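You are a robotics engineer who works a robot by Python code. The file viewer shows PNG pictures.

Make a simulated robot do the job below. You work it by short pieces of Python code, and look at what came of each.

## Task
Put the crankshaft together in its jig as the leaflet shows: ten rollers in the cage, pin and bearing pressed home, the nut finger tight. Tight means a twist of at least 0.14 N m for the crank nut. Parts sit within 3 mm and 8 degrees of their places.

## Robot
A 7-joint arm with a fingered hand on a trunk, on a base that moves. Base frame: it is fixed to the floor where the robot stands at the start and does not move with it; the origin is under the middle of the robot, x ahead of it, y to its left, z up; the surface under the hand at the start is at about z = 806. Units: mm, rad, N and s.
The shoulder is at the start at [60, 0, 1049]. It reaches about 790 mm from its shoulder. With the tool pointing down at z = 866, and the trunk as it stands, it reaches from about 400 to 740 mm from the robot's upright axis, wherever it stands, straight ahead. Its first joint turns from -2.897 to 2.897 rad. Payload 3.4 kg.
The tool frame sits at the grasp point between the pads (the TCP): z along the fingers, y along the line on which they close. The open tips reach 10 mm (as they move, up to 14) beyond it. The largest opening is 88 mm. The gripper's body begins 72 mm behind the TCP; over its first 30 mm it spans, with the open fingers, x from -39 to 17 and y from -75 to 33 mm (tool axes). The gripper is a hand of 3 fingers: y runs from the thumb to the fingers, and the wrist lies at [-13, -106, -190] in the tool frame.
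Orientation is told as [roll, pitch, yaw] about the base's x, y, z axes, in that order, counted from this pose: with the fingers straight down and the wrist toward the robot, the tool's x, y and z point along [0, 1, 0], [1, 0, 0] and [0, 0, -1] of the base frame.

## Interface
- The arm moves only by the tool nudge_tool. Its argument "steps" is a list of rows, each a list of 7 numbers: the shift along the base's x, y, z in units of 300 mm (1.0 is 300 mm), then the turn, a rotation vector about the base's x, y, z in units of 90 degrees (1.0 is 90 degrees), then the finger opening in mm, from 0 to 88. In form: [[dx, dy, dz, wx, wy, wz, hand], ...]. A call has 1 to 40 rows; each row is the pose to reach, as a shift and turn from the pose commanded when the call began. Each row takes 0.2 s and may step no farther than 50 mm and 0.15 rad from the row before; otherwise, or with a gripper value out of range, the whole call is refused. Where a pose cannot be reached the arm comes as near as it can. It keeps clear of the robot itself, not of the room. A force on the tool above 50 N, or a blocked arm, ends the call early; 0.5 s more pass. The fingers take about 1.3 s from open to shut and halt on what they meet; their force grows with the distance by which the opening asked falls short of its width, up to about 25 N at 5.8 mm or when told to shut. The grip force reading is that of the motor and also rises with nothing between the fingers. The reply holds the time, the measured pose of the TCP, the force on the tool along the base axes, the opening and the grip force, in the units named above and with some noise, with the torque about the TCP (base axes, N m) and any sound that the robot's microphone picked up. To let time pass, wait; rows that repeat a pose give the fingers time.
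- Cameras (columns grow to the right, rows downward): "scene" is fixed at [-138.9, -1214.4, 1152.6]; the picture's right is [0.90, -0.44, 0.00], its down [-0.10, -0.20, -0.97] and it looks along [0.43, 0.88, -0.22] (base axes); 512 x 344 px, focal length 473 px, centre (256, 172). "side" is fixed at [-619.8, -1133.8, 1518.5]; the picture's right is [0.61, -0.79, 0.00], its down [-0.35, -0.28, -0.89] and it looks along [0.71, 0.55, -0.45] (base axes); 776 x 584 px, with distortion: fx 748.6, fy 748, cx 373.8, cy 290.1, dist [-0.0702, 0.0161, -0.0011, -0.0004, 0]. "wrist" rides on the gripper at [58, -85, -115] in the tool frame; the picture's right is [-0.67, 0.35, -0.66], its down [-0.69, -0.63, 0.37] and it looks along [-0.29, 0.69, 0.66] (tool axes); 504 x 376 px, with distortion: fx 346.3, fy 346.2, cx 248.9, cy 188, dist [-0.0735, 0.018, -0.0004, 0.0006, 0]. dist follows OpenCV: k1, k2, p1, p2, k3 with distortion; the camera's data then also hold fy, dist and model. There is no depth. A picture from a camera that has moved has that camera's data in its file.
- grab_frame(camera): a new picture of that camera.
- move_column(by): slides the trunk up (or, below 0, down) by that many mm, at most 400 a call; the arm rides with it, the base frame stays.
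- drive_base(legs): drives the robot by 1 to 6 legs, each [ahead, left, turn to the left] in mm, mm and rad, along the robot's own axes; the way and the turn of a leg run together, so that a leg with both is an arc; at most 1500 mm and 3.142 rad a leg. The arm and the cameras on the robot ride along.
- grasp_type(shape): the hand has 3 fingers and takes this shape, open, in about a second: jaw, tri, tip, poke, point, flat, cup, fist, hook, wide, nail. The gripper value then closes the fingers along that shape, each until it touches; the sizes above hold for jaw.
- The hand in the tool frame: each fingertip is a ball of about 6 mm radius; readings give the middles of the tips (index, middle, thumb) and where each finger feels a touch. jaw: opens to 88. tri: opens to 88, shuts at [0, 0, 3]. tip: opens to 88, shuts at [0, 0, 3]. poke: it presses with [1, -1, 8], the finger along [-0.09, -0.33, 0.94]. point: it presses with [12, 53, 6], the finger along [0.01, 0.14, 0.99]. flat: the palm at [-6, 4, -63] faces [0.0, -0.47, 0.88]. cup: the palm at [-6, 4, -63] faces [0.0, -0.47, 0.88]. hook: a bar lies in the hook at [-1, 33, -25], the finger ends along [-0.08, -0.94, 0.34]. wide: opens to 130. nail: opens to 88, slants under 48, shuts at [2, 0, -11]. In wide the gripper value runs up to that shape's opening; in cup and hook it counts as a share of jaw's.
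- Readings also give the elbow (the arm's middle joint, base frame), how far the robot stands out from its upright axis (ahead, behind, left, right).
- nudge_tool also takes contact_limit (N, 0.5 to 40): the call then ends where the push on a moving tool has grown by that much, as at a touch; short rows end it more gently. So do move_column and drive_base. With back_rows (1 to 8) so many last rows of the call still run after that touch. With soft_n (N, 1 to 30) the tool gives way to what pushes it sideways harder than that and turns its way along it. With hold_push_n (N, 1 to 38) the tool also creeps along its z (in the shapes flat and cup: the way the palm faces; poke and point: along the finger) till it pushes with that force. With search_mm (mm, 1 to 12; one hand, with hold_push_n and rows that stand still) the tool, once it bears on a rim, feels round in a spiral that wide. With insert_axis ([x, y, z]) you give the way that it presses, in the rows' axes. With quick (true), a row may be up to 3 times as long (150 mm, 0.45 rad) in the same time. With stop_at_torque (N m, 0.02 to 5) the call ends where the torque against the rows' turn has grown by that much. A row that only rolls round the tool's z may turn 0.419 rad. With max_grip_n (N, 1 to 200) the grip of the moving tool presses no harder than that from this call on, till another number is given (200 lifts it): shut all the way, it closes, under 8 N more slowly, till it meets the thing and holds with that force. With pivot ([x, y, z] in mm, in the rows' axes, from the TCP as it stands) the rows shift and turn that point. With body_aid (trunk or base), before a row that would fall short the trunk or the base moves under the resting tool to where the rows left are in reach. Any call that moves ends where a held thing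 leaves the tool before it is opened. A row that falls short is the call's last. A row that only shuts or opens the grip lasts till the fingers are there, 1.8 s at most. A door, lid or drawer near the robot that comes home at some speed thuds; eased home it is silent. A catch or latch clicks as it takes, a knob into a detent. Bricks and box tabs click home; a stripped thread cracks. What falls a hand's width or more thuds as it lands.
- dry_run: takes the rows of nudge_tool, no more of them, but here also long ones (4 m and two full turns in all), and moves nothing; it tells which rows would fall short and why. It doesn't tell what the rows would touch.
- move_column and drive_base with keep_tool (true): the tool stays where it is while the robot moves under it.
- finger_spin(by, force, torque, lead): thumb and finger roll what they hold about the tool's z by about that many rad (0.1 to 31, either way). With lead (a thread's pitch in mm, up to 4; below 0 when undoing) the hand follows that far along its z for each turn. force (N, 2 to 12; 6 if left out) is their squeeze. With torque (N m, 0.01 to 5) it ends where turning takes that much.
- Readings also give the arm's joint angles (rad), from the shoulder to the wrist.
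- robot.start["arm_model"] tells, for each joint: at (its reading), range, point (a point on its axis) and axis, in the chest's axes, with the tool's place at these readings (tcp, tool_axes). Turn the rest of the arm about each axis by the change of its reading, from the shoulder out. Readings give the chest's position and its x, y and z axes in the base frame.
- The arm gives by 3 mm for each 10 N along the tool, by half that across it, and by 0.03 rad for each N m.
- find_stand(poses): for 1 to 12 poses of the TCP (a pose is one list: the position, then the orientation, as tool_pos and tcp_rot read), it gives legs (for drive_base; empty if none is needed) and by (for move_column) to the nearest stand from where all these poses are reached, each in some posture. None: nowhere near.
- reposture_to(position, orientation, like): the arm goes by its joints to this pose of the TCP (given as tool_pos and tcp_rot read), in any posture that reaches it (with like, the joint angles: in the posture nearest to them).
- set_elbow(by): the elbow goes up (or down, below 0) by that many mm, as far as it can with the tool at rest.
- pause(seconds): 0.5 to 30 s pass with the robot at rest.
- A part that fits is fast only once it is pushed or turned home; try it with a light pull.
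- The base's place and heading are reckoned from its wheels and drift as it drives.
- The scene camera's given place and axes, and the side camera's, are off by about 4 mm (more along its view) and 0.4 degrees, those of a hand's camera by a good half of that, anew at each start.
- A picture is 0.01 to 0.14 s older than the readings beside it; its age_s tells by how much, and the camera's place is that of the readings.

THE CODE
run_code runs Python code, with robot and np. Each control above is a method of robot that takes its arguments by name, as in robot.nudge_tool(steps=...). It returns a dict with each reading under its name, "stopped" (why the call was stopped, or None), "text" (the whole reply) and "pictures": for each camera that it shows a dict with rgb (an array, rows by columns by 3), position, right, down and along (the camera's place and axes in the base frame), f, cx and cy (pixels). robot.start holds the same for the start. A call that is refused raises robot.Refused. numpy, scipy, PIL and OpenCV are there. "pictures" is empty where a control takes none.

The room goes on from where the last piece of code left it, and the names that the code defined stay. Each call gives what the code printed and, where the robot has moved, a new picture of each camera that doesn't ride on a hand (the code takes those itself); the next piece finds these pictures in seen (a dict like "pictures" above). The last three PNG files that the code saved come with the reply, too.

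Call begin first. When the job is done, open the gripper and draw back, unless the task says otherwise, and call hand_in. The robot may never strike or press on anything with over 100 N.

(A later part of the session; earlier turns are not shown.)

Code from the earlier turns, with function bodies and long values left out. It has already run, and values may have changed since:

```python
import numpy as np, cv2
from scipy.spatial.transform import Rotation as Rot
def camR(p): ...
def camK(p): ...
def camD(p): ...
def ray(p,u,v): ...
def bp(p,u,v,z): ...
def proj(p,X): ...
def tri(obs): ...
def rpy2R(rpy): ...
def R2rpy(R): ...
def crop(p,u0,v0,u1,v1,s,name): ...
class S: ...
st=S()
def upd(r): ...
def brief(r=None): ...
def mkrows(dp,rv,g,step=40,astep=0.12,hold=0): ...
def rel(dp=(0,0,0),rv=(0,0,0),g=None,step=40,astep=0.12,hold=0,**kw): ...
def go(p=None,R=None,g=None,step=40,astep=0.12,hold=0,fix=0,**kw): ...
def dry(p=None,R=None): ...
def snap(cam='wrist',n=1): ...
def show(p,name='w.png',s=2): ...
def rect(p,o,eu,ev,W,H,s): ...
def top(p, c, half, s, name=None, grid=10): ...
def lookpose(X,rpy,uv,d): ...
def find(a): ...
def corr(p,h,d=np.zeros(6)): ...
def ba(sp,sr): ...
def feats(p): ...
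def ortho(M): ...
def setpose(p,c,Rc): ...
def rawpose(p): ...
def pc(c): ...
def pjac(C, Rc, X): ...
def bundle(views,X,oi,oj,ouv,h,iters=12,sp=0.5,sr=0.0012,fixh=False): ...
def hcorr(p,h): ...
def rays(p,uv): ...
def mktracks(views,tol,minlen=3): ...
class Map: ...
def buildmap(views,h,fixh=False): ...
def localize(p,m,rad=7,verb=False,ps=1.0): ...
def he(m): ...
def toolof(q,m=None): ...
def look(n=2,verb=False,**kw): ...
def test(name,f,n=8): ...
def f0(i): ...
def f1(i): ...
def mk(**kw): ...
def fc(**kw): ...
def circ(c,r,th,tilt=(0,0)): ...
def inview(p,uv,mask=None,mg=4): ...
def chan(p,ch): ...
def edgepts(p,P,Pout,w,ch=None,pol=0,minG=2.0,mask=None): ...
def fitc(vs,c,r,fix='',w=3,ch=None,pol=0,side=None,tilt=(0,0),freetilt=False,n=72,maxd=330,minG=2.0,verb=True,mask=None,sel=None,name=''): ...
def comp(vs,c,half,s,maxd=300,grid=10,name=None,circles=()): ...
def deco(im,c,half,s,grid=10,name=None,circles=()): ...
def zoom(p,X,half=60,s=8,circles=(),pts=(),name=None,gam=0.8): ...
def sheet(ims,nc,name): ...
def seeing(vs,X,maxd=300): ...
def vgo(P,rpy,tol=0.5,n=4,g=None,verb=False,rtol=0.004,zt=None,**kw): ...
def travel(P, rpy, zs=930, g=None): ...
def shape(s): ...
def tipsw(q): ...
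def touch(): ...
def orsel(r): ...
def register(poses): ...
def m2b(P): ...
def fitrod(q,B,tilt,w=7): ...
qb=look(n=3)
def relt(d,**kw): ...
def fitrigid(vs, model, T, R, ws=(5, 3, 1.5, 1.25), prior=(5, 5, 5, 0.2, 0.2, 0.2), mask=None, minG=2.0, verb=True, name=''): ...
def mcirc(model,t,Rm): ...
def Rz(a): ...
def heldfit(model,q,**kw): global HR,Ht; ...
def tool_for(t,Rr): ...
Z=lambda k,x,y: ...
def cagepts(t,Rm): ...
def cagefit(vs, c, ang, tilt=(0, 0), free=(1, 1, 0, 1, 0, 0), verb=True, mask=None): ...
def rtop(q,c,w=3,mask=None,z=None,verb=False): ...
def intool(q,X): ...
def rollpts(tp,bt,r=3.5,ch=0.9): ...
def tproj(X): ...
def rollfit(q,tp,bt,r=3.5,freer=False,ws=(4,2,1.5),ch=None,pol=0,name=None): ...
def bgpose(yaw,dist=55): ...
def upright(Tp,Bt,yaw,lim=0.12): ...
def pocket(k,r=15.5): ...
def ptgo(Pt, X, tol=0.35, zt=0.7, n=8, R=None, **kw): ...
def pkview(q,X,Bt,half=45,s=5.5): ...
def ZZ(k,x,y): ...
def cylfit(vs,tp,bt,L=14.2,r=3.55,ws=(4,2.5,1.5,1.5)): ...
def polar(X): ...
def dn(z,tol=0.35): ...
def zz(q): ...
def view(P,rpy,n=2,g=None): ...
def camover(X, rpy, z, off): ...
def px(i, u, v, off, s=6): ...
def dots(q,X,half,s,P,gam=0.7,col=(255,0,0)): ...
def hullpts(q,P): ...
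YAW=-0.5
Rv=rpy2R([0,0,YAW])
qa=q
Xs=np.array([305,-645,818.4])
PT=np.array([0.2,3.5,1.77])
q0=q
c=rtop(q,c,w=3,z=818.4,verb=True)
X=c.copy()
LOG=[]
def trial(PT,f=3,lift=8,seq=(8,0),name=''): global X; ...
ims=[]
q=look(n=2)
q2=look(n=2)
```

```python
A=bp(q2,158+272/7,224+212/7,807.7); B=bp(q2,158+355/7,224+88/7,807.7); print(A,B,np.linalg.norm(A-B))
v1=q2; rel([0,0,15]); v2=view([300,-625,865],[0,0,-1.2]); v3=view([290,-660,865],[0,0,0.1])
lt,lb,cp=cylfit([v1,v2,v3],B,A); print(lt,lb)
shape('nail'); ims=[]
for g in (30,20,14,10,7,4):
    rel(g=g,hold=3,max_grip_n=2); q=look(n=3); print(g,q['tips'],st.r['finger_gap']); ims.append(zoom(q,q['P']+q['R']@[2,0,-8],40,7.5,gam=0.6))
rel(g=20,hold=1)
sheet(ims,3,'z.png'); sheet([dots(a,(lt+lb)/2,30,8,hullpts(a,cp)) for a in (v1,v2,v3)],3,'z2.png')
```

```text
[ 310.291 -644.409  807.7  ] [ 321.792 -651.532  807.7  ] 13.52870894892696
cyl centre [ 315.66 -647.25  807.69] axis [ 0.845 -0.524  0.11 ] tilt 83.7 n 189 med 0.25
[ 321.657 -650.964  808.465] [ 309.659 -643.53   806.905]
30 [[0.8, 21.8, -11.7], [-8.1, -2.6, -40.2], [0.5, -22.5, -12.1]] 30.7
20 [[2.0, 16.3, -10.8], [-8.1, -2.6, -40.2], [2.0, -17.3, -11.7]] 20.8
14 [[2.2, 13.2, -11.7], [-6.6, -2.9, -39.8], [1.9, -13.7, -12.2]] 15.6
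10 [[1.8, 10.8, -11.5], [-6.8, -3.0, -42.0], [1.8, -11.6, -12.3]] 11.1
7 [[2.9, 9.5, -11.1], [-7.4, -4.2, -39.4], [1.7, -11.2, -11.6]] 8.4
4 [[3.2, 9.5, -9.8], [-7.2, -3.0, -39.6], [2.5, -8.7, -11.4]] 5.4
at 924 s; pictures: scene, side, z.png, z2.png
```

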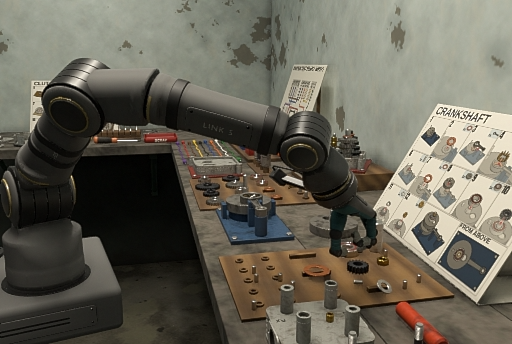

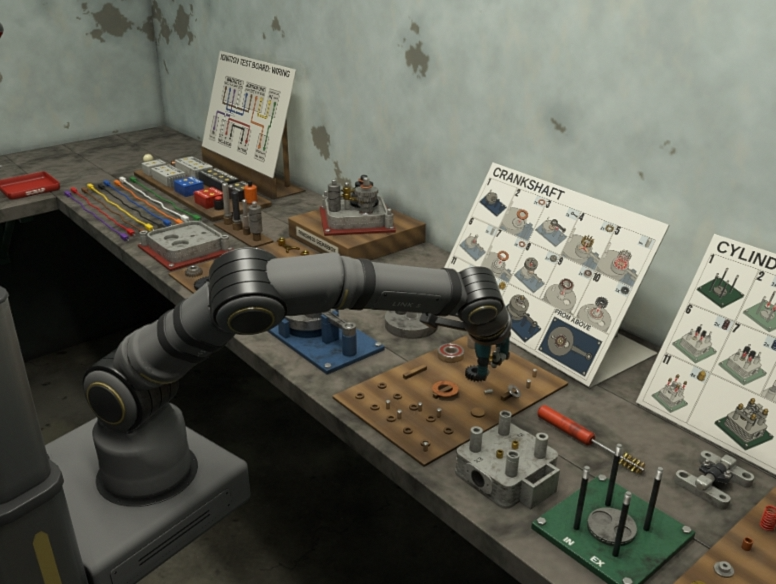

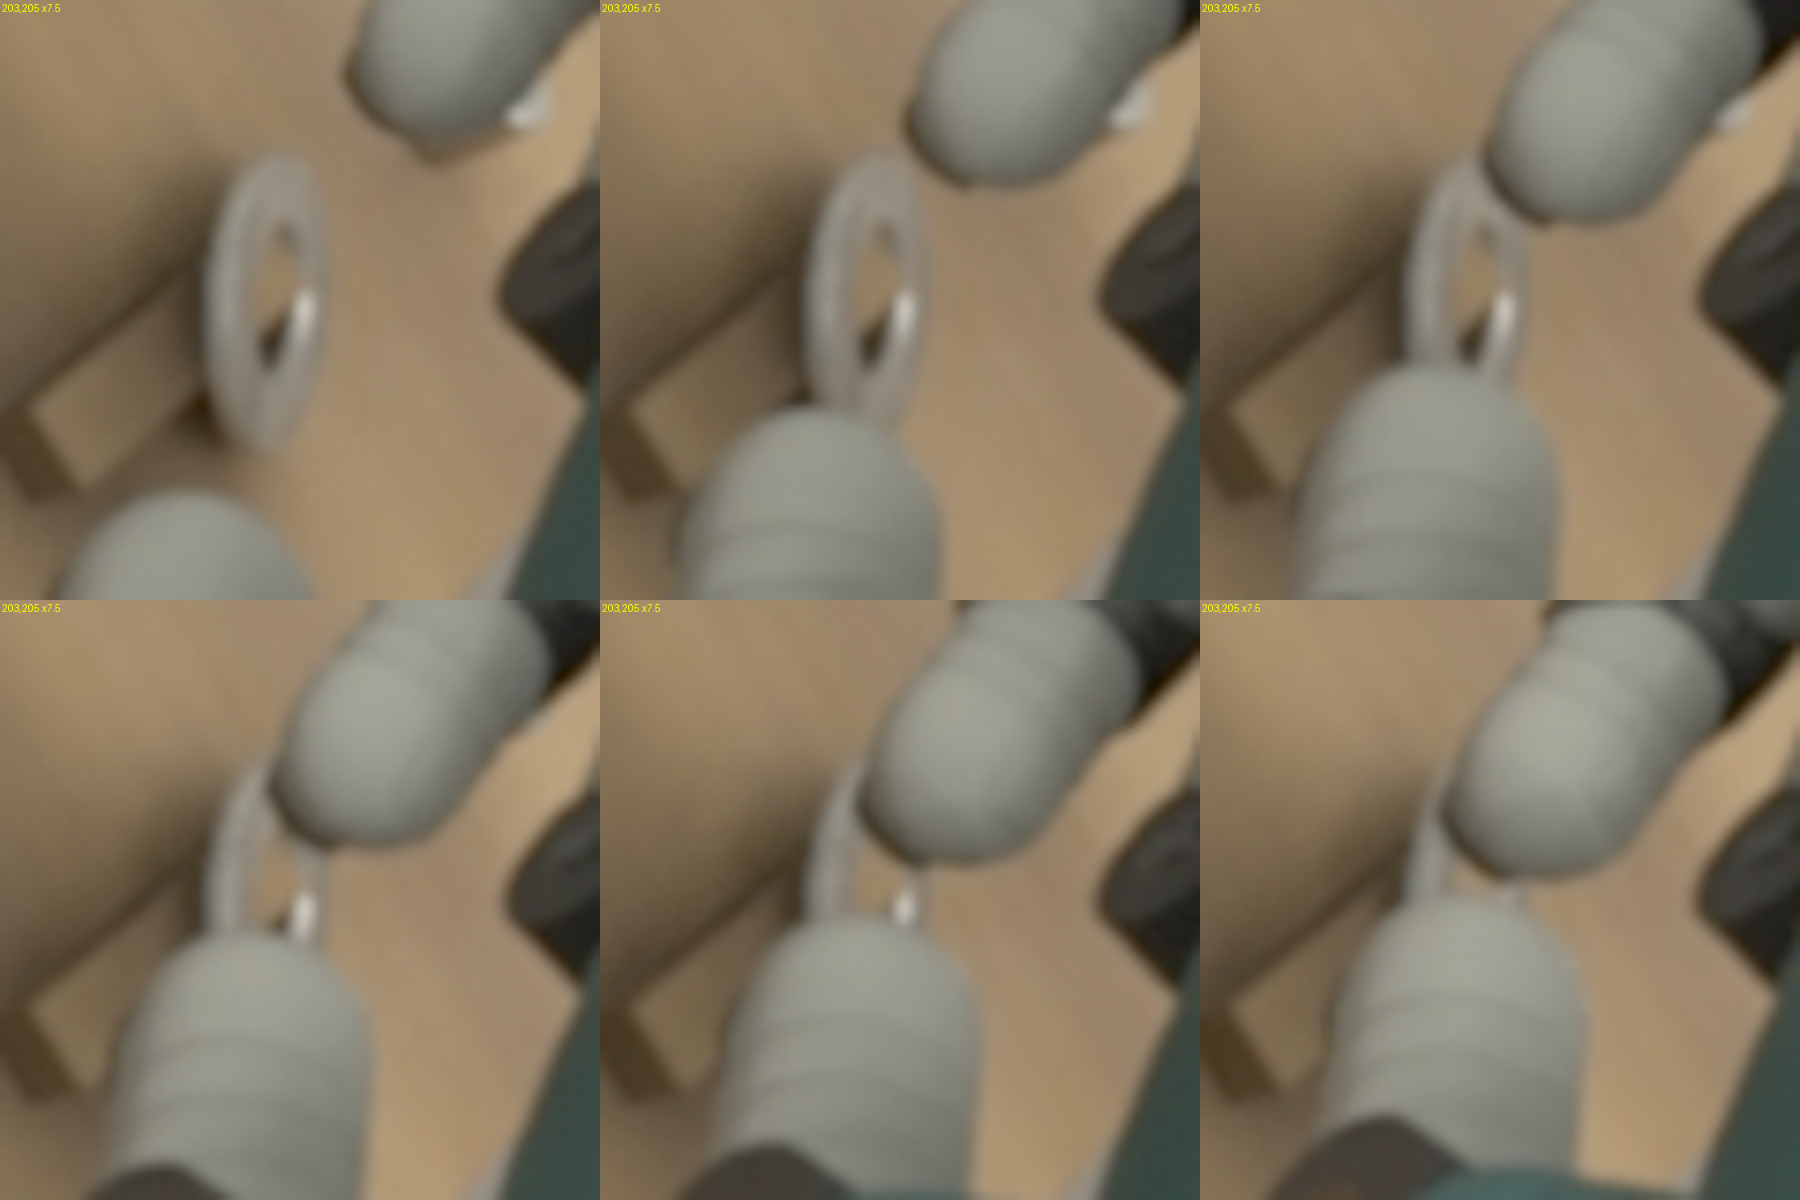

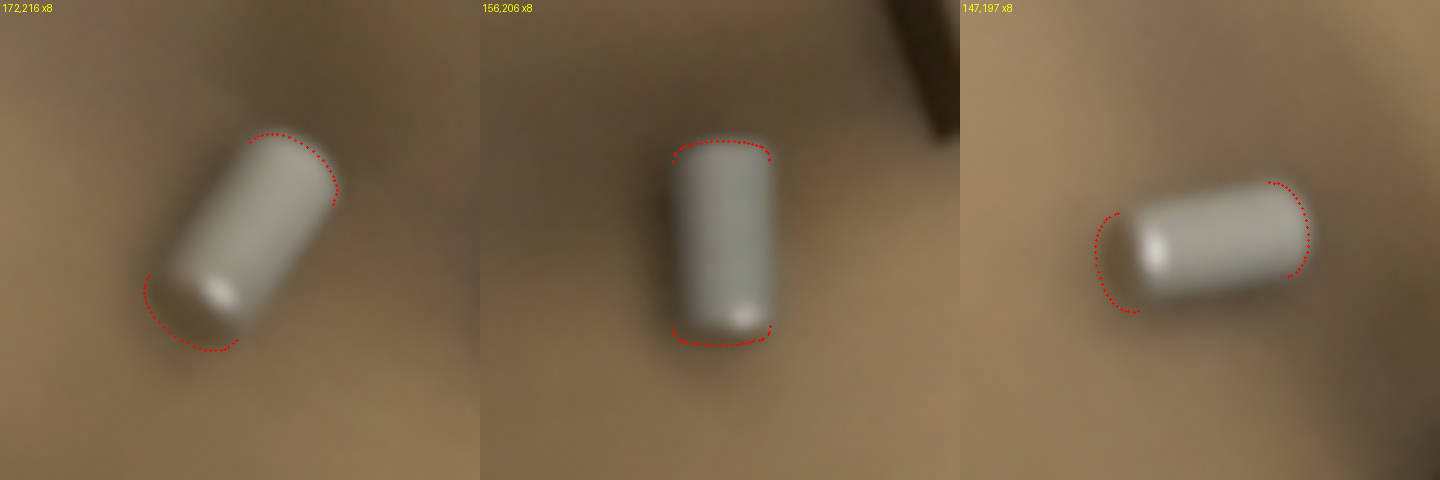

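```python
ax=np.array([0.85,-0.527,0]); cen=np.array([315.8,-647.35,807.7])
YAW=np.arctan2(ax[1],ax[0])+np.pi/2; rpy=[0,0.03,YAW]; Rv=rpy2R(rpy); print(YAW,Rv[:,0])
PIN_=np.array([0.2,0.1,4.1]); Xp=cen+ax*3.3; Xp[2]=804.2+6.9
shape('tip'); rel(g=16,hold=2)
print(dry(Xp-Rv@PIN_+[0,0,40],rpy)[:200])
travel(Xp-Rv@PIN_+[0,0,30],rpy,zs=880,g=16); q=vgo(Xp-Rv@PIN_+[0,0,30],rpy,tol=1); brief(); print(st.r['joint angles'])
qa=look(n=2)
q,e,s=ptgo(PIN_,Xp+[0,0,12],tol=0.8,n=3); qb=look(n=2)
cp=rollpts(cen+ax*7.1,cen-ax*7.1)
cp=np.vstack([cp,rollpts(cen-ax*7.1,cen+ax*7.1)])
sheet([dots(a,cen,35,8,hullpts(a,cp)) for a in (qa,qb)],2,'z.png'); show(qb)
```

```text
1.0158005994563097 [-0.85   0.527  0.   ]
would fall short: row 7, 8 (row 7: the arm is stretched; short by 3.0 mm and 0.087 rad; no clear posture reaches the last pose from here; it does with the base 100.0 mm ahead and 0.0 to the left; it d
Traceback (most recent call last):
  File "code115", line 6, in <module>
    travel(Xp-Rv@PIN_+[0,0,30],rpy,zs=880,g=16); q=vgo(Xp-Rv@PIN_+[0,0,30],rpy,tol=1); brief(); print(st.r['joint angles'])
    ~~~~~~^^^^^^^^^^^^^^^^^^^^^^^^^^^^^^^^^^^^^
RuntimeError: would fall short: row 7, 8 (row 7: the arm is stretched; short by 5.0 mm and 0.122 rad; no clear posture reaches the last pose from here; it does with the base 71.0 mm ahead and -71.0 to the left; it does with the tool turned by [-0.279, -0.436, 0.017] rad about the base axes; with body_aid the robot looks for a place from which the rows are in reach)
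fingertips at the last pose, as now bent (base frame): [[326.0, -637.0, 878.0], [324.0, -654.0, 920.0], [310.0, -660.0, 880.0]]
at 928 s; pictures: scene, side
```

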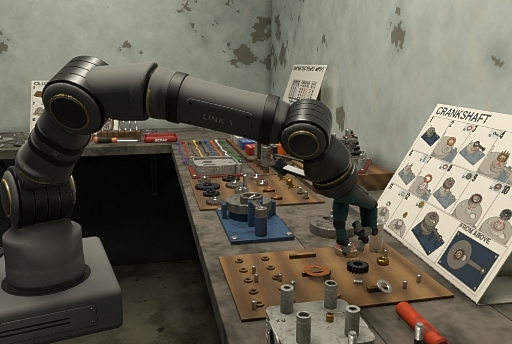

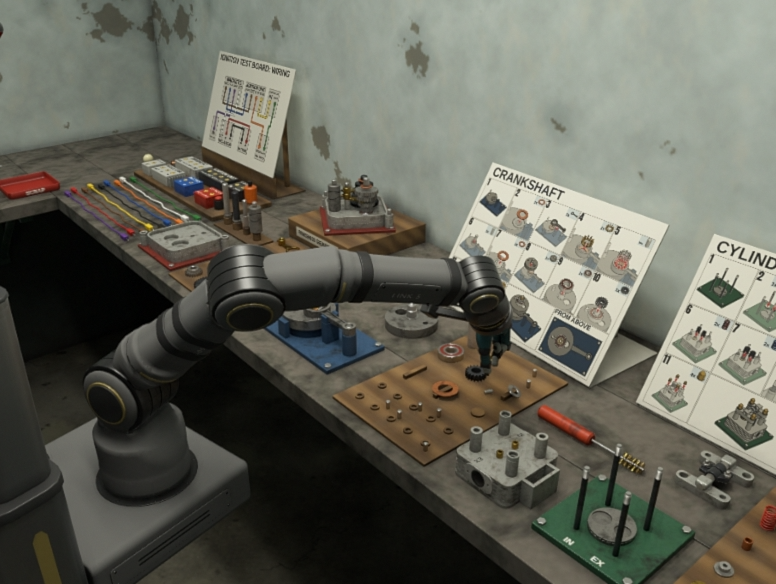

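```python
def Ry(a): return Rot.from_rotvec([0,a,0]).as_matrix()
def Rxx(a): return Rot.from_rotvec([a,0,0]).as_matrix()
def HR_(yaw,roll=0,pitch=0):
    # roll>0: the tool's z leans toward its own +x side (a plumb roller then points to -x); pitch>0: index lower
    return rpy2R([0,pitch,yaw])@Ry(roll)
print(HR_(0,0.3)[:,2], st.r['stands out'] if 'stands out' in st.r else '', [k for k in st.r])
for yaw in (1.016,-2.126):
    for roll in (-0.8,-0.5,0,0.5,0.8):
        R=HR_(yaw,roll); print(yaw,roll,R[:,2].round(2),dry(cen+[0,0,10],R)[:170].replace('\n',' '))
print(st.r['text'])
```

```text
[ 0.     0.296 -0.955] [526.0, 245.0, 243.0, 410.0] ['stopped', 'text', 'clock', 'tool_pos', 'tcp_rot', 'ft_force', 'ft_torque', 'finger_gap', 'grip_force', 'shape', 'fingertips', 'joint angles', 'elbow', "joints allow a turn about the tool's z of", 'trunk travel left (down, up)', 'robot x, y, heading', 'stands out', 'chest position', 'chest axes', 'pictures']
1.016 -0.8 [ 0.61 -0.38 -0.7 ] every row is in reach fingertips at the last pose, as now bent (base frame): [[325.0, -636.0, 817.0], [294.0, -637.0, 851.0], [309.0, -659.0, 817.0]]
1.016 -0.5 [ 0.41 -0.25 -0.88] every row is in reach fingertips at the last pose, as now bent (base frame): [[324.0, -636.0, 816.0], [303.0, -643.0, 857.0], [308.0, -659.0, 817.0]]
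1.016 0 [ 0.  0. -1.] would fall short: row 8 (row 8: the arm is stretched; short by 8.0 mm and 0.122 rad; no clear posture reaches the last pose from here; it does with the base 100.0 mm ahea
1.016 0.5 [-0.41  0.25 -0.88] would fall short: row 5, 6, 7, 8, 9 (row 5: the arm is stretched; short by 10.0 mm and 0.14 rad; no clear posture reaches the last pose from here; it does with the base 1
1.016 0.8 [-0.61  0.38 -0.7 ] would fall short: row 4, 5, 6, 7, 8, 9, 10 (row 4: the arm is stretched; short by 5.0 mm and 0.087 rad; no clear posture reaches the last pose from here; it does with the
-2.126 -0.8 [-0.61  0.38 -0.7 ] would fall short: row 14, 15, 16, 17, 18, 19, 20 (row 14: the arm is stretched; short by 4.0 mm and 0.14 rad; no clear posture reaches the last pose from here; it does wi
-2.126 -0.5 [-0.41  0.25 -0.88] would fall short: row 16, 17, 18, 19 (row 16: the arm is stretched; short by 4.0 mm and 0.157 rad; no clear posture reaches the last pose from here; it does with the base
-2.126 0 [ 0.  0. -1.] every row is in reach fingertips at the last pose, as now bent (base frame): [[308.0, -659.0, 816.0], [311.0, -641.0, 858.0], [324.0, -636.0, 817.0]]
-2.126 0.5 [ 0.41 -0.25 -0.88] every row is in reach fingertips at the last pose, as now bent (base frame): [[309.0, -660.0, 816.0], [296.0, -631.0, 850.0], [324.0, -636.0, 818.0]]
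-2.126 0.8 [ 0.61 -0.38 -0.7 ] every row is in reach fingertips at the last pose, as now bent (base frame): [[310.0, -660.0, 817.0], [289.0, -627.0, 841.0], [325.0, -636.0, 818.0]]
clock: 928.5
tool_pos: [290.5, -661.5, 878.7]
tcp_rot: [-0.005, 0.002, 0.101]
ft_force: [-0.7, -0.2, -0.5]
ft_torque: [0.01, -0.02, -0.02]
finger_gap: 17.0
grip_force: 0.1
shape: tip
fingertips: [[0.3, 14.6, 3.1], [-7.1, -3.2, -38.9], [1.0, -14.2, 1.8]]
joint angles: [1.321, 0.73, 0.791, 1.264, -0.016, 0.873, -0.887]
elbow: [-67.2, -507.9, 1109.8]
joints allow a turn about the tool's z of: [2.443, -0.698]
trunk travel left (down, up): [-404.0, 186.0]
robot x, y, heading: [-195.7, -326.2, 0.003]
stands out: [526.0, 245.0, 243.0, 410.0]
chest position: [-197.8, -327.8, 931.9]
chest axes: [[1.0, 0.0003, 0.0004], [-0.0003, 1.0, 0.0002], [-0.0004, -0.0002, 1.0]]
at 928 s; pictures: scene, side
```

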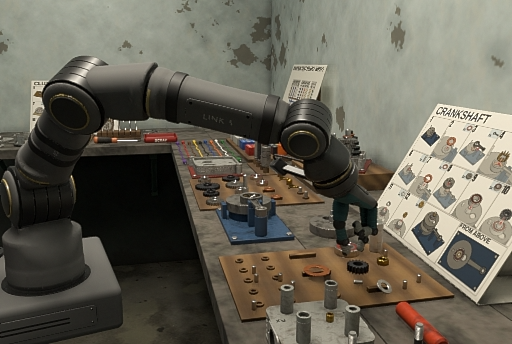

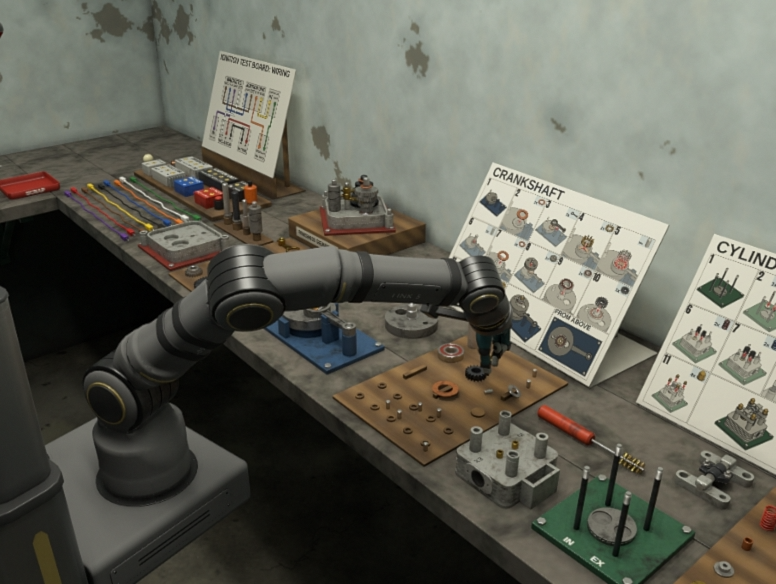

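```python
Rv=HR_(-2.126,0.72,0.0); Xp=cen-ax*3.3; Xp[2]=804.2+6.9
travel(Xp-Rv@PIN_+[0,0,35],Rv,zs=900,g=16); q=look(n=2,verb=True); brief(); print(st.r['joint angles'],st.r['elbow'])
cp=np.vstack([rollpts(cen+ax*7.1,cen-ax*7.1),rollpts(cen-ax*7.1,cen+ax*7.1)])
dots(q,cen,35,8,hullpts(q,cp)).save('z.png'); show(q)
```

```text
loc n 29 / 48 med 0.47 d [-0.619  1.717 -1.075] [0.235 0.734 0.453] sd tcp [0.192 0.251 0.315]
t 936.5 pos [308.5, -644.1, 848.4] rot [0.723, -0.001, -2.127] F [0.6, -1.3, 0.3] T [0.0, 0.0, 0.0] gap 17.1 gf 0.0 stop: None
    joints allow a turn about the tool's z of: [2.094, -6.283]
[-0.552, 1.04, -1.33, 1.742, 0.391, 0.473, 1.81] [74.9, -236.5, 1056.9]
at 937 s; pictures: scene, side, z.png, w.png
```

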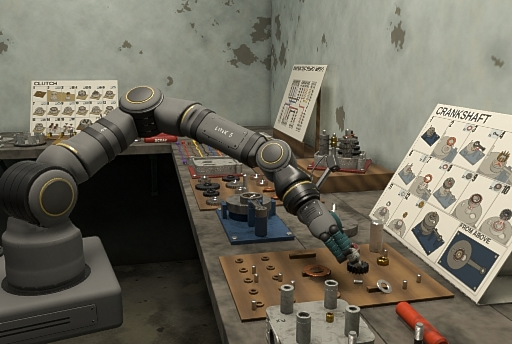

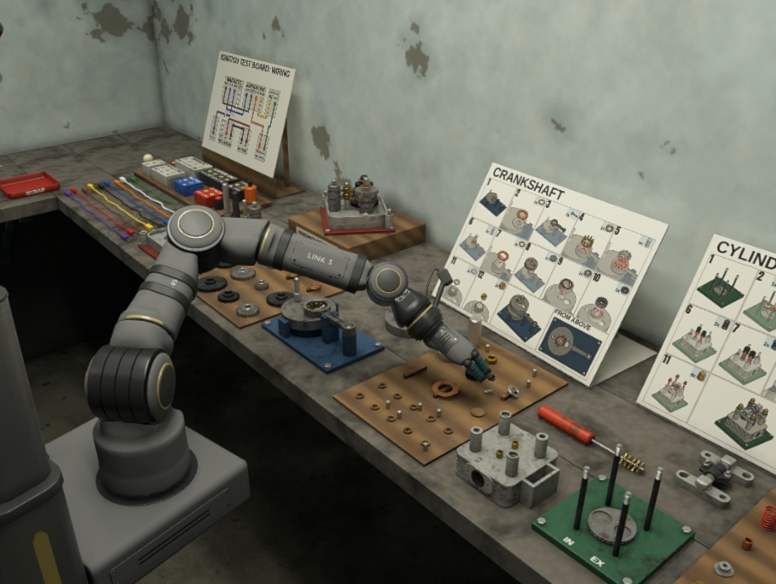

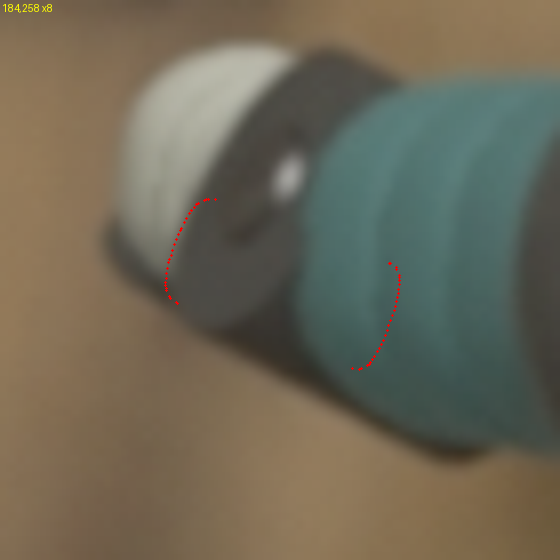

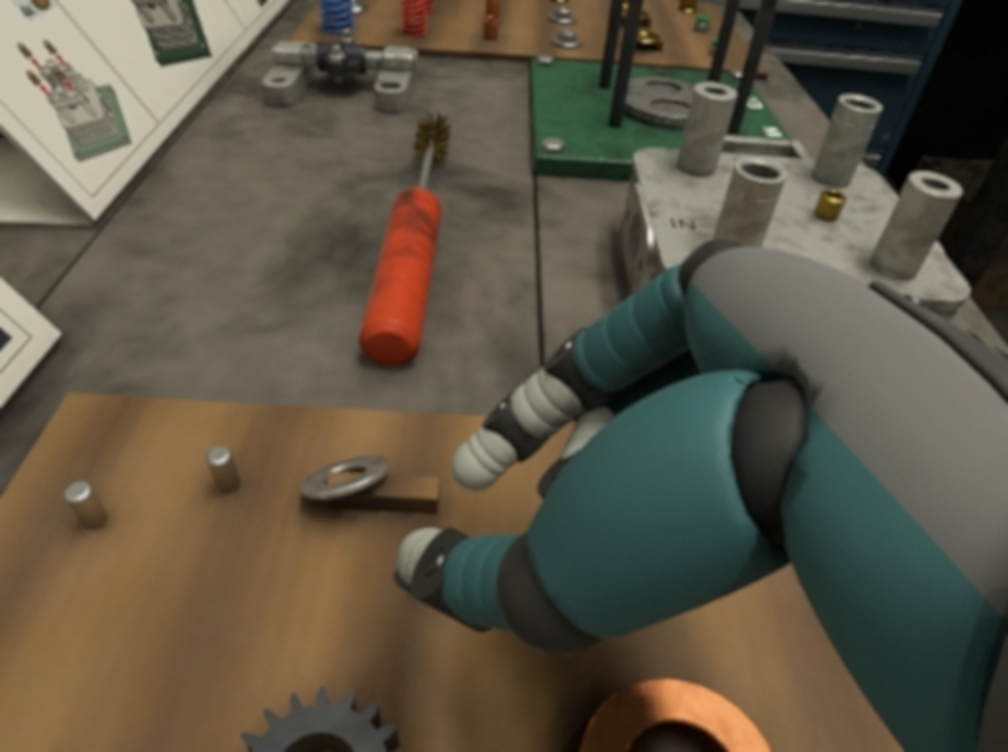

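```python
ims=[]
for z in (15,6):
    q,e,s=ptgo(PIN_,Xp+[0,0,z],tol=0.7,n=3,contact_limit=2.5); q=look(n=2,verb=True); ims.append(dots(q,cen,35,8,hullpts(q,cp))); print(e,s)
r=rel([0,0,-8],step=1,contact_limit=1.5,hold=0); brief(); rel(hold=2); brief(); q=look(n=2,verb=True); print('pinch at',q['P']+q['R']@PIN_,Xp); ims.append(dots(q,cen,35,8,hullpts(q,cp))); touch()
sheet(ims,3,'z.png')
```

```text
loc n 14 / 29 med 0.62 d [-0.064  0.675 -0.451] [-0.161  0.544 -0.352] sd tcp [0.104 0.166 0.292]
[-0.192 -0.141  0.257] None
loc n 13 / 27 med 0.61 d [ 0.16   0.74  -0.417] [ 0.013  0.111 -0.443] sd tcp [0.092 0.156 0.294]
[-0.251  0.344 -0.528] None
t 941.3 pos [310.6, -644.0, 817.1] rot [0.723, -0.001, -2.128] F [0.4, -0.1, 1.8] T [0.02, -0.01, -0.01] gap 17.8 gf 0.0 stop: stopped in row 7: the force on the tool changed by as much as was asked; the commanded pose now lies on the row's line, as far along as the tool got
    touch: [-, -, [-3.8, -15.8, 8.8]] | joints allow a turn about the tool's z of: [2.269, -6.283] | stopped in row 7: the force on the tool changed by as much as was asked; the commanded pose now lies on the row's line, as far along as the tool got
t 942.1 pos [311.4, -644.7, 816.3] rot [0.723, -0.001, -2.128] F [-0.09, -0.25, 2.31] T [0.01, -0.02, 0.02] gap 14.8 gf 0.1 stop: None
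    touch: [-, -, [-5.2, -15.6, 10.5]] | joints allow a turn about the tool's z of: [2.269, -6.283]
loc n 11 / 25 med 0.62 d [-0.571 -0.311 -0.553] [0.193 0.17  0.594] sd tcp [0.189 0.31  0.316]
pinch at [ 313.267 -644.764  812.535] [ 312.995 -645.611  811.1  ]
    ['touch: [-, -, [-5.2, -15.6, 10.5]]'] [[0.3, 14.6, 3.1], [-7.1, -3.2, -38.9], [-0.2, -14.7, 3.3]]
at 942 s; pictures: scene, side, z.png
```

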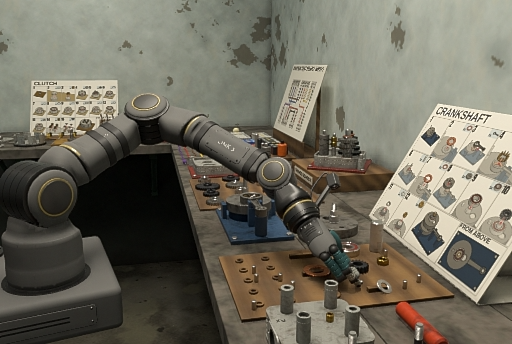

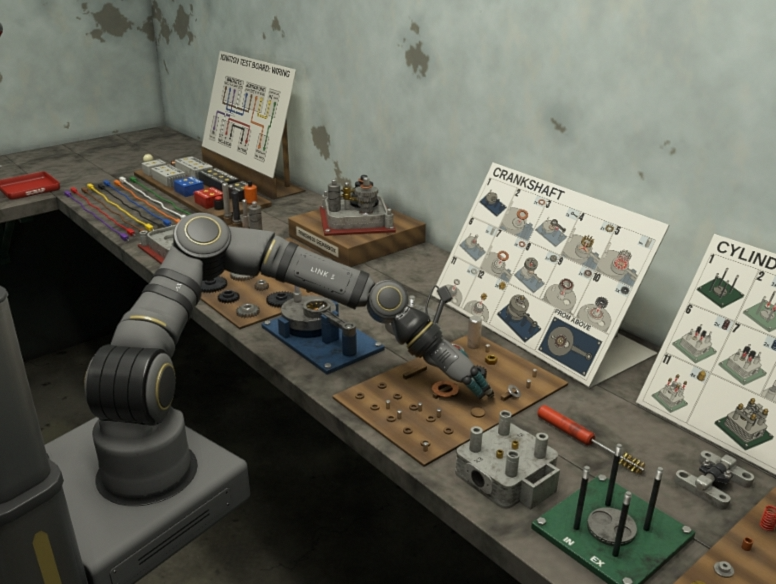

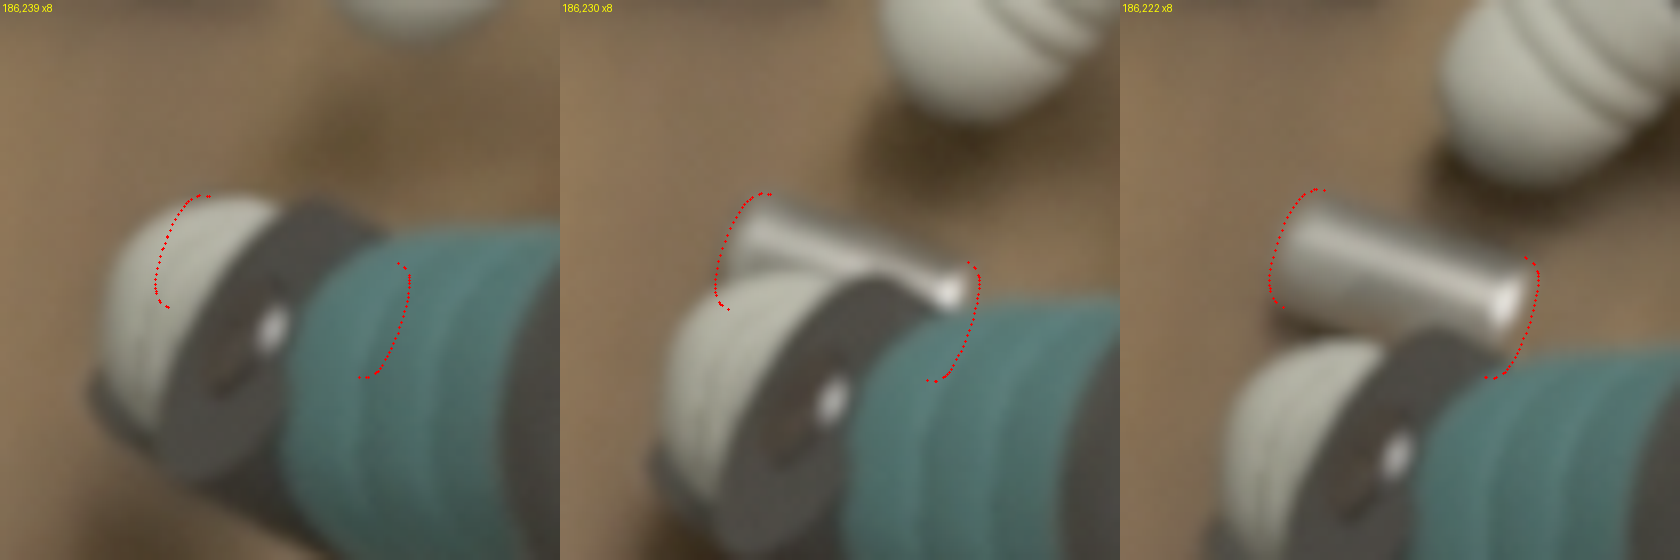

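```python
rel([0,0,35],step=10,hold=1); shape('nail'); rel(g=17,hold=3)
NP=np.array([2.3,0,-2.9])
Xn=cen-ax*2.6; Xn[2]=804.2+2.8   # middle of the nail edges
ims=[]
for z in (20,7):
    q,e,s=ptgo(NP,Xn+[0,0,z],tol=0.6,n=4,contact_limit=2.5); q=look(n=2,verb=True); ims.append(dots(q,cen,35,8,hullpts(q,cp))); print(e,s)
r=rel([0,0,-9],step=1,contact_limit=1.5,hold=0); rel(hold=2); brief(); q=look(n=2,verb=True); print('nails at',q['P']+q['R']@NP,Xn); ims.append(dots(q,cen,35,8,hullpts(q,cp))); touch()
sheet(ims,3,'z.png')
```

```text
loc n 10 / 25 med 0.73 d [-0.546  0.481 -1.449] [1.61  0.794 0.152] sd tcp [0.105 0.195 0.347]
[ 0.432  0.199 -0.771] None
loc n 11 / 21 med 0.57 d [-0.657  1.052 -0.948] [ 1.059  0.418 -0.07 ] sd tcp [0.097 0.174 0.307]
[-1.151  0.512  1.465] None
t 957.6 pos [314.1, -647.9, 804.1] rot [0.723, -0.002, -2.127] F [-0.06, -0.2, 2.29] T [0.0, 0.07, -0.05] gap 17.0 gf 0.1 stop: None
    touch: [[-2.2, 14.4, -4.7], -, [-1.7, -18.3, -5.9]] | joints allow a turn about the tool's z of: [2.269, -6.283]
loc n 5 / 14 med 0.8 d [-0.126  0.086 -0.445] [ 0.108 -0.056  0.355] sd tcp [0.235 0.44  0.335]
nails at [ 313.999 -646.658  806.742] [ 313.59 -645.98  807.  ]
    ['touch: [[-2.2, 14.4, -4.7], -, [-1.7, -18.3, -5.9]]'] [[1.6, 13.8, -9.7], [-8.5, -3.0, -40.0], [1.5, -15.0, -11.3]]
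at 958 s; pictures: scene, side, z.png
```

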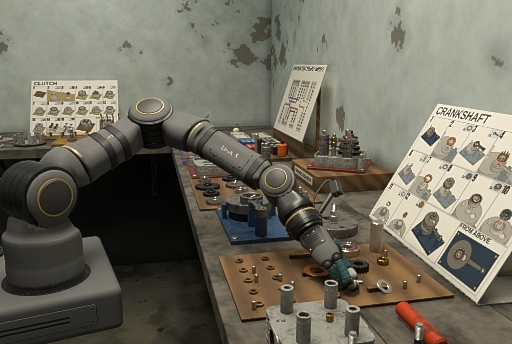

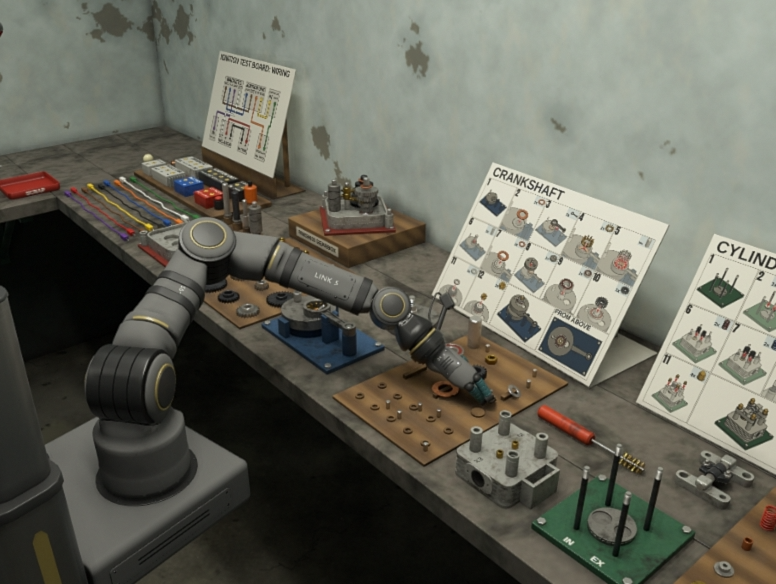

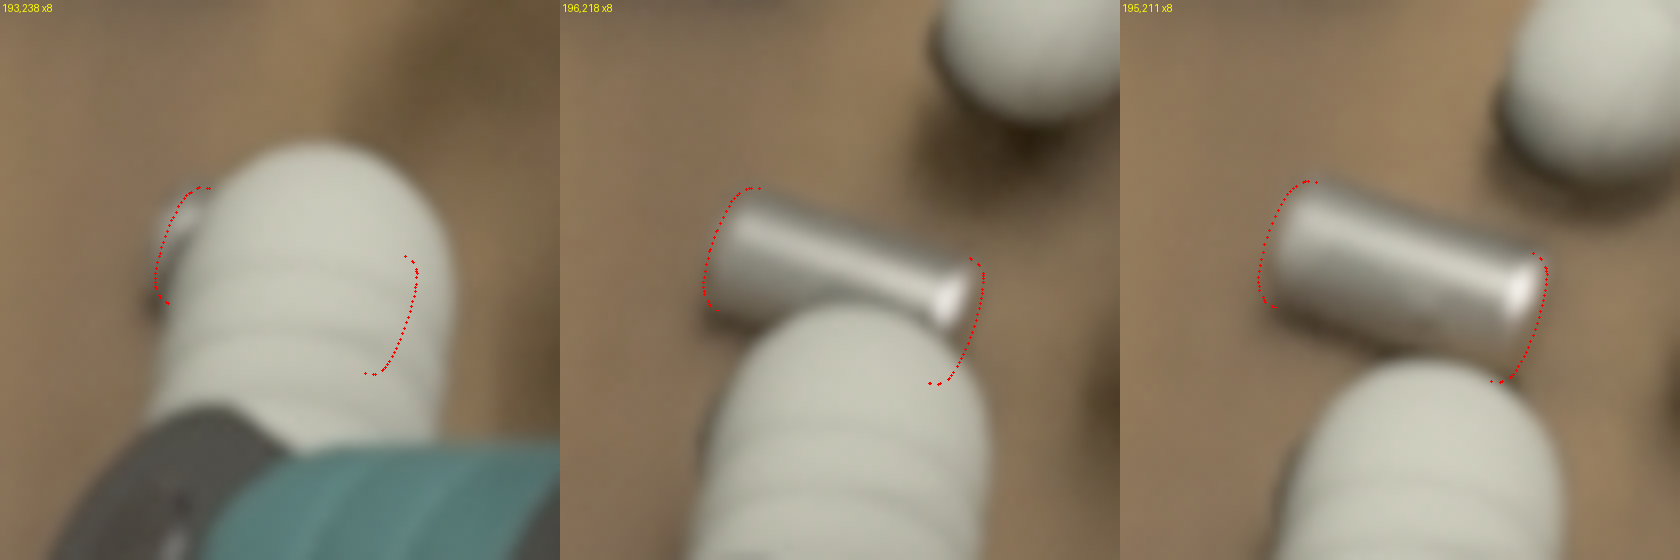

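```python
rel([0,0,2],hold=0); rel(ax*2.6,hold=1); rel([0,0,-4],step=0.7,contact_limit=1.2); rel(hold=2); brief(); q=look(n=2); print('nails at',q['P']+q['R']@NP)
ims=[dots(q,cen,35,7,hullpts(q,cp))]
for g in (11,7,4,1):
    rel(g=g,hold=2,max_grip_n=1.5); q=look(n=2); print(g,st.r['finger_gap'],st.r['grip_force'],st.r.get('mean force')); touch(); ims.append(dots(q,cen,35,7,hullpts(q,cp)))
    if st.r['grip_force']>1.2 and g<7: break
sheet(ims,3,'z.png')
```

```text
t 961.5 pos [317.5, -647.6, 803.3] rot [0.723, -0.003, -2.129] F [0.01, -0.31, 0.53] T [-0.04, -0.01, 0.01] gap 16.8 gf 0.0 stop: None
    touch: [[-1.9, 16.5, -4.3], -, -] | joints allow a turn about the tool's z of: [2.269, -6.283]
nails at [ 317.589 -646.994  806.36 ]
11 16.1 1.5 [0.14, -0.22, 0.48]
    [] [[2.2, 12.9, -11.4], [-6.9, -3.4, -42.1], [2.5, -14.4, -12.5]]
7 8.9 0.1 [-0.03, 0.1, 0.0]
    [] [[2.4, 10.3, -9.8], [-6.7, -3.9, -40.5], [1.5, -10.1, -12.0]]
4 5.2 0.0 [-0.05, 0.04, 0.03]
    [] [[3.2, 8.1, -10.3], [-6.3, -3.1, -40.2], [2.0, -8.8, -12.4]]
1 3.6 1.5 [0.09, -0.02, 0.45]
    ['touch: [[2.4, 2.8, -9.1], -, [0.9, -3.2, -9.7]]'] [[3.4, 6.9, -10.9], [-7.1, -3.5, -41.5], [2.0, -8.8, -12.4]]
at 968 s; pictures: scene, side, z.png
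```

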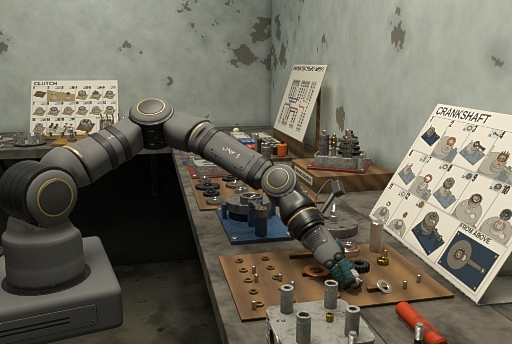

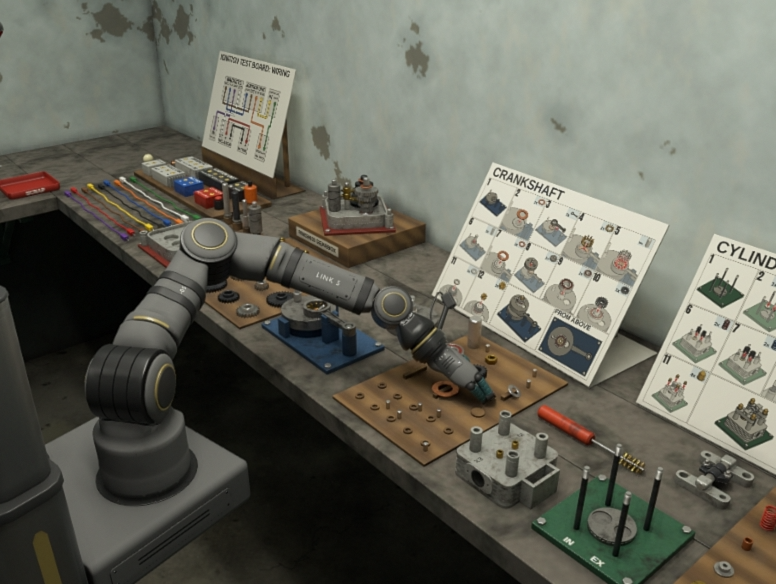

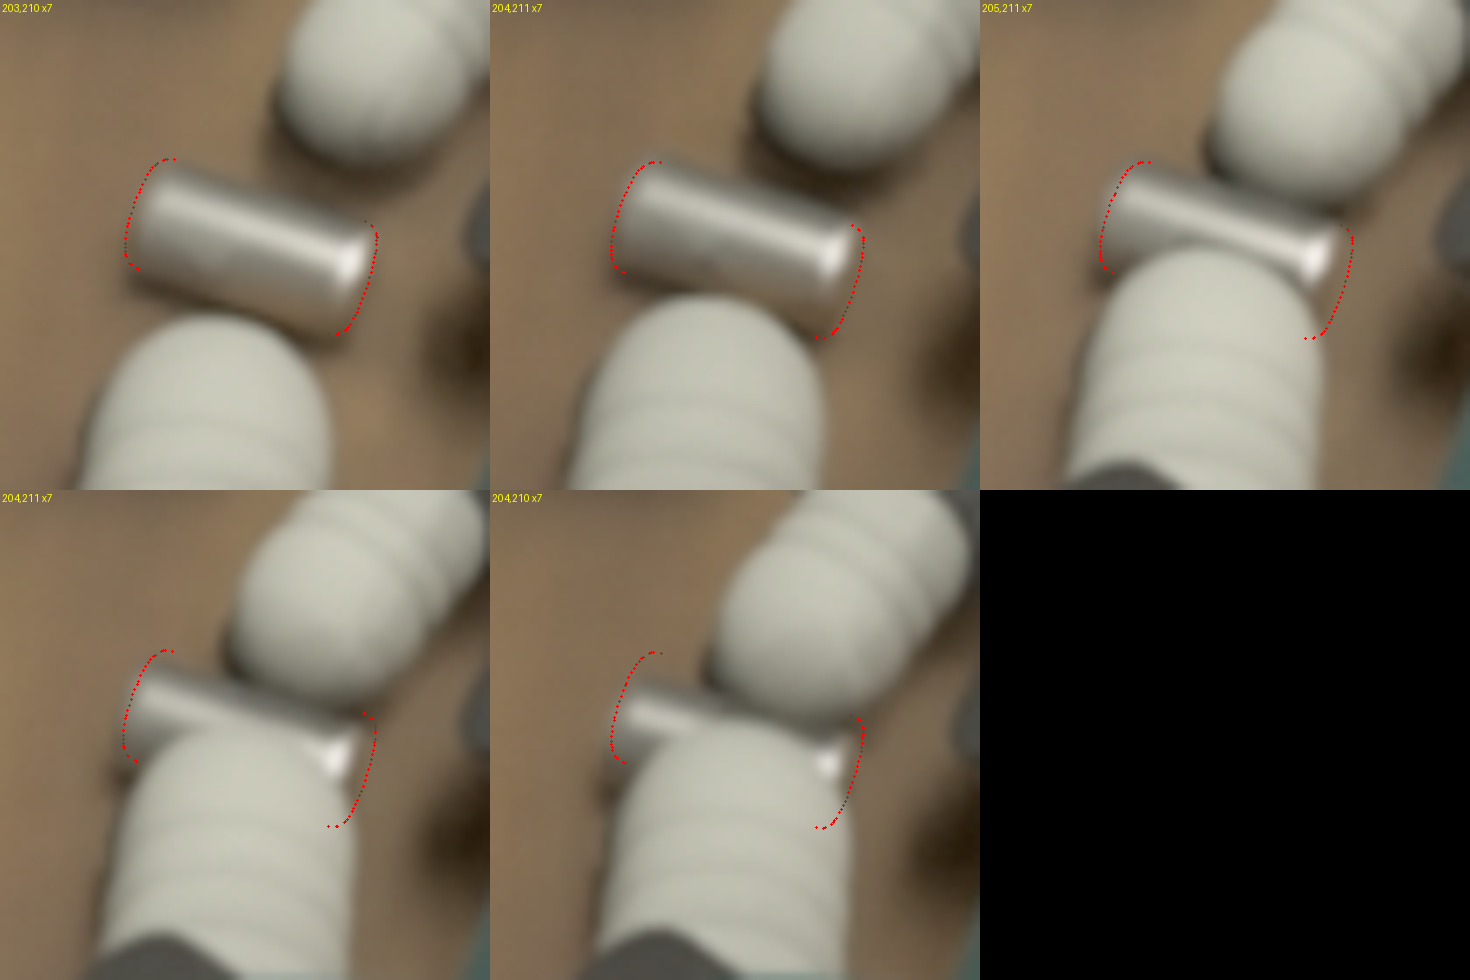

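```python
ims=[]
def hz(q,half=30,s=8,gam=0.7,c=(2,0,-6)): return zoom(q,q['P']+q['R']@np.array(c,float),half,s,gam=gam)
for dz in (3,3):
    rel([0,0,dz],step=1.5,hold=1); q=look(n=2); ims.append(hz(q)); print(st.r['finger_gap'],st.r['grip_force']); touch()
upd(robot.pause(seconds=5)); q=look(n=2); ims.append(hz(q)); print(st.r['finger_gap'],st.r['grip_force']); touch()
sheet(ims,3,'z.png')
```

```text
3.7 1.6
    ['touch: [[-0.3, 3.1, -7.1], -, [1.2, -2.7, -8.1]]'] [[3.4, 6.9, -10.9], [-7.7, -3.0, -42.0], [2.5, -8.1, -11.5]]
3.0 1.2
    ['touch: [[0.6, 3.1, -6.8], -, [0.5, -4.4, -8.3]]'] [[3.5, 8.0, -10.1], [-7.7, -3.0, -42.0], [2.5, -8.1, -11.5]]
3.0 1.6
    ['touch: [[-0.7, 2.8, -7.1], -, [0.8, -4.1, -6.8]]'] [[3.5, 8.0, -10.1], [-7.7, -3.0, -42.0], [2.5, -8.1, -11.5]]
at 975 s; pictures: scene, side, z.png
```

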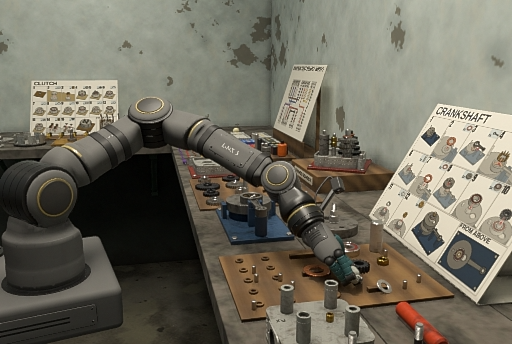

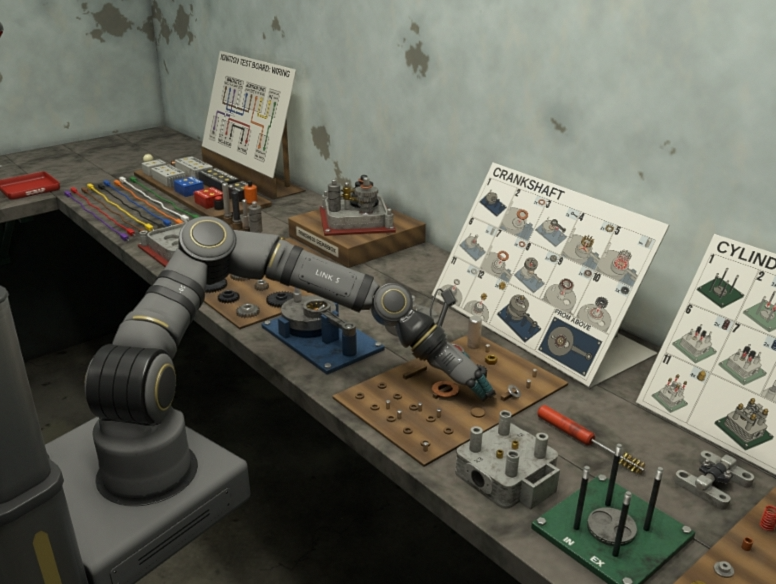

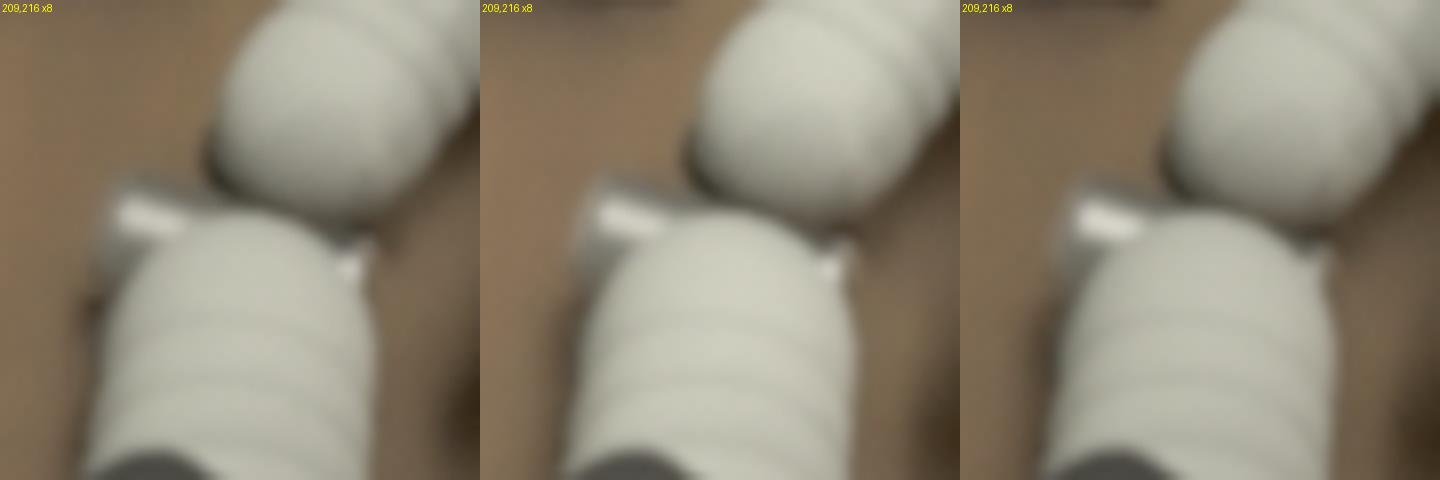

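```python
d0=np.array([np.cos(0.72),0,np.sin(0.72)]); c0=np.array([2.3,-0.3,-2.9])+np.array([-np.sin(0.72),0,np.cos(0.72)])*(-1.0)-d0*1.2
def cyl(a,b): return np.vstack([rollpts(a,b),rollpts(b,a)])
def hdots(q,a,b,half=30,s=8,gam=0.7):
    P=q['P']+cyl(a,b)@q['R'].T; return dots(q,q['P']+q['R']@np.array([2,0,-6.]),half,s,hullpts(q,P),gam=gam)
ims=[hdots(q,c0-7.1*d0,c0+7.1*d0)]
rel([0,0,20],step=6,hold=0)
for R in (HR_(-1.2,0.3),HR_(-0.3,0)):
    P=np.array([305,-640,832.]); tx=dry(P,R); print(tx[:60])
    if not tx.startswith('every'): break
    go(P,R,astep=0.08,hold=1); q=look(n=2); ims.append(hdots(q,c0-7.1*d0,c0+7.1*d0)); touch()
for yaw in (0.3,0,-0.3): print(yaw,dry([305,-640,815],HR_(yaw,-0.8))[:100].replace('\n',' '))
print(st.r['joint angles'],st.r['elbow']); sheet(ims,3,'z.png')
```

```text
every row is in reach
fingertips at the last pose, as now be
    ['touch: [[-0.1, 2.3, -6.7], -, [-1.2, -4.6, -6.4]]'] [[3.5, 8.0, -10.1], [-7.7, -3.0, -42.0], [2.5, -8.1, -11.5]]
every row is in reach
fingertips at the last pose, as now be
    ['touch: [[0.0, 2.5, -7.1], -, [-0.3, -4.0, -6.1]]'] [[3.5, 8.0, -10.1], [-7.7, -3.0, -42.0], [2.5, -8.1, -11.5]]
0.3 every row is in reach fingertips at the last pose, as now bent (base frame): [[310.0, -629.0, 820.0]
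0 every row is in reach fingertips at the last pose, as now bent (base frame): [[313.0, -631.0, 820.0]
-0.3 every row is in reach fingertips at the last pose, as now bent (base frame): [[315.0, -633.0, 820.0]
[0.932, 0.529, 0.276, 1.559, 0.26, 0.49, -0.623] [-34.9, -450.3, 1143.1]
at 982 s; pictures: scene, side, z.png
```

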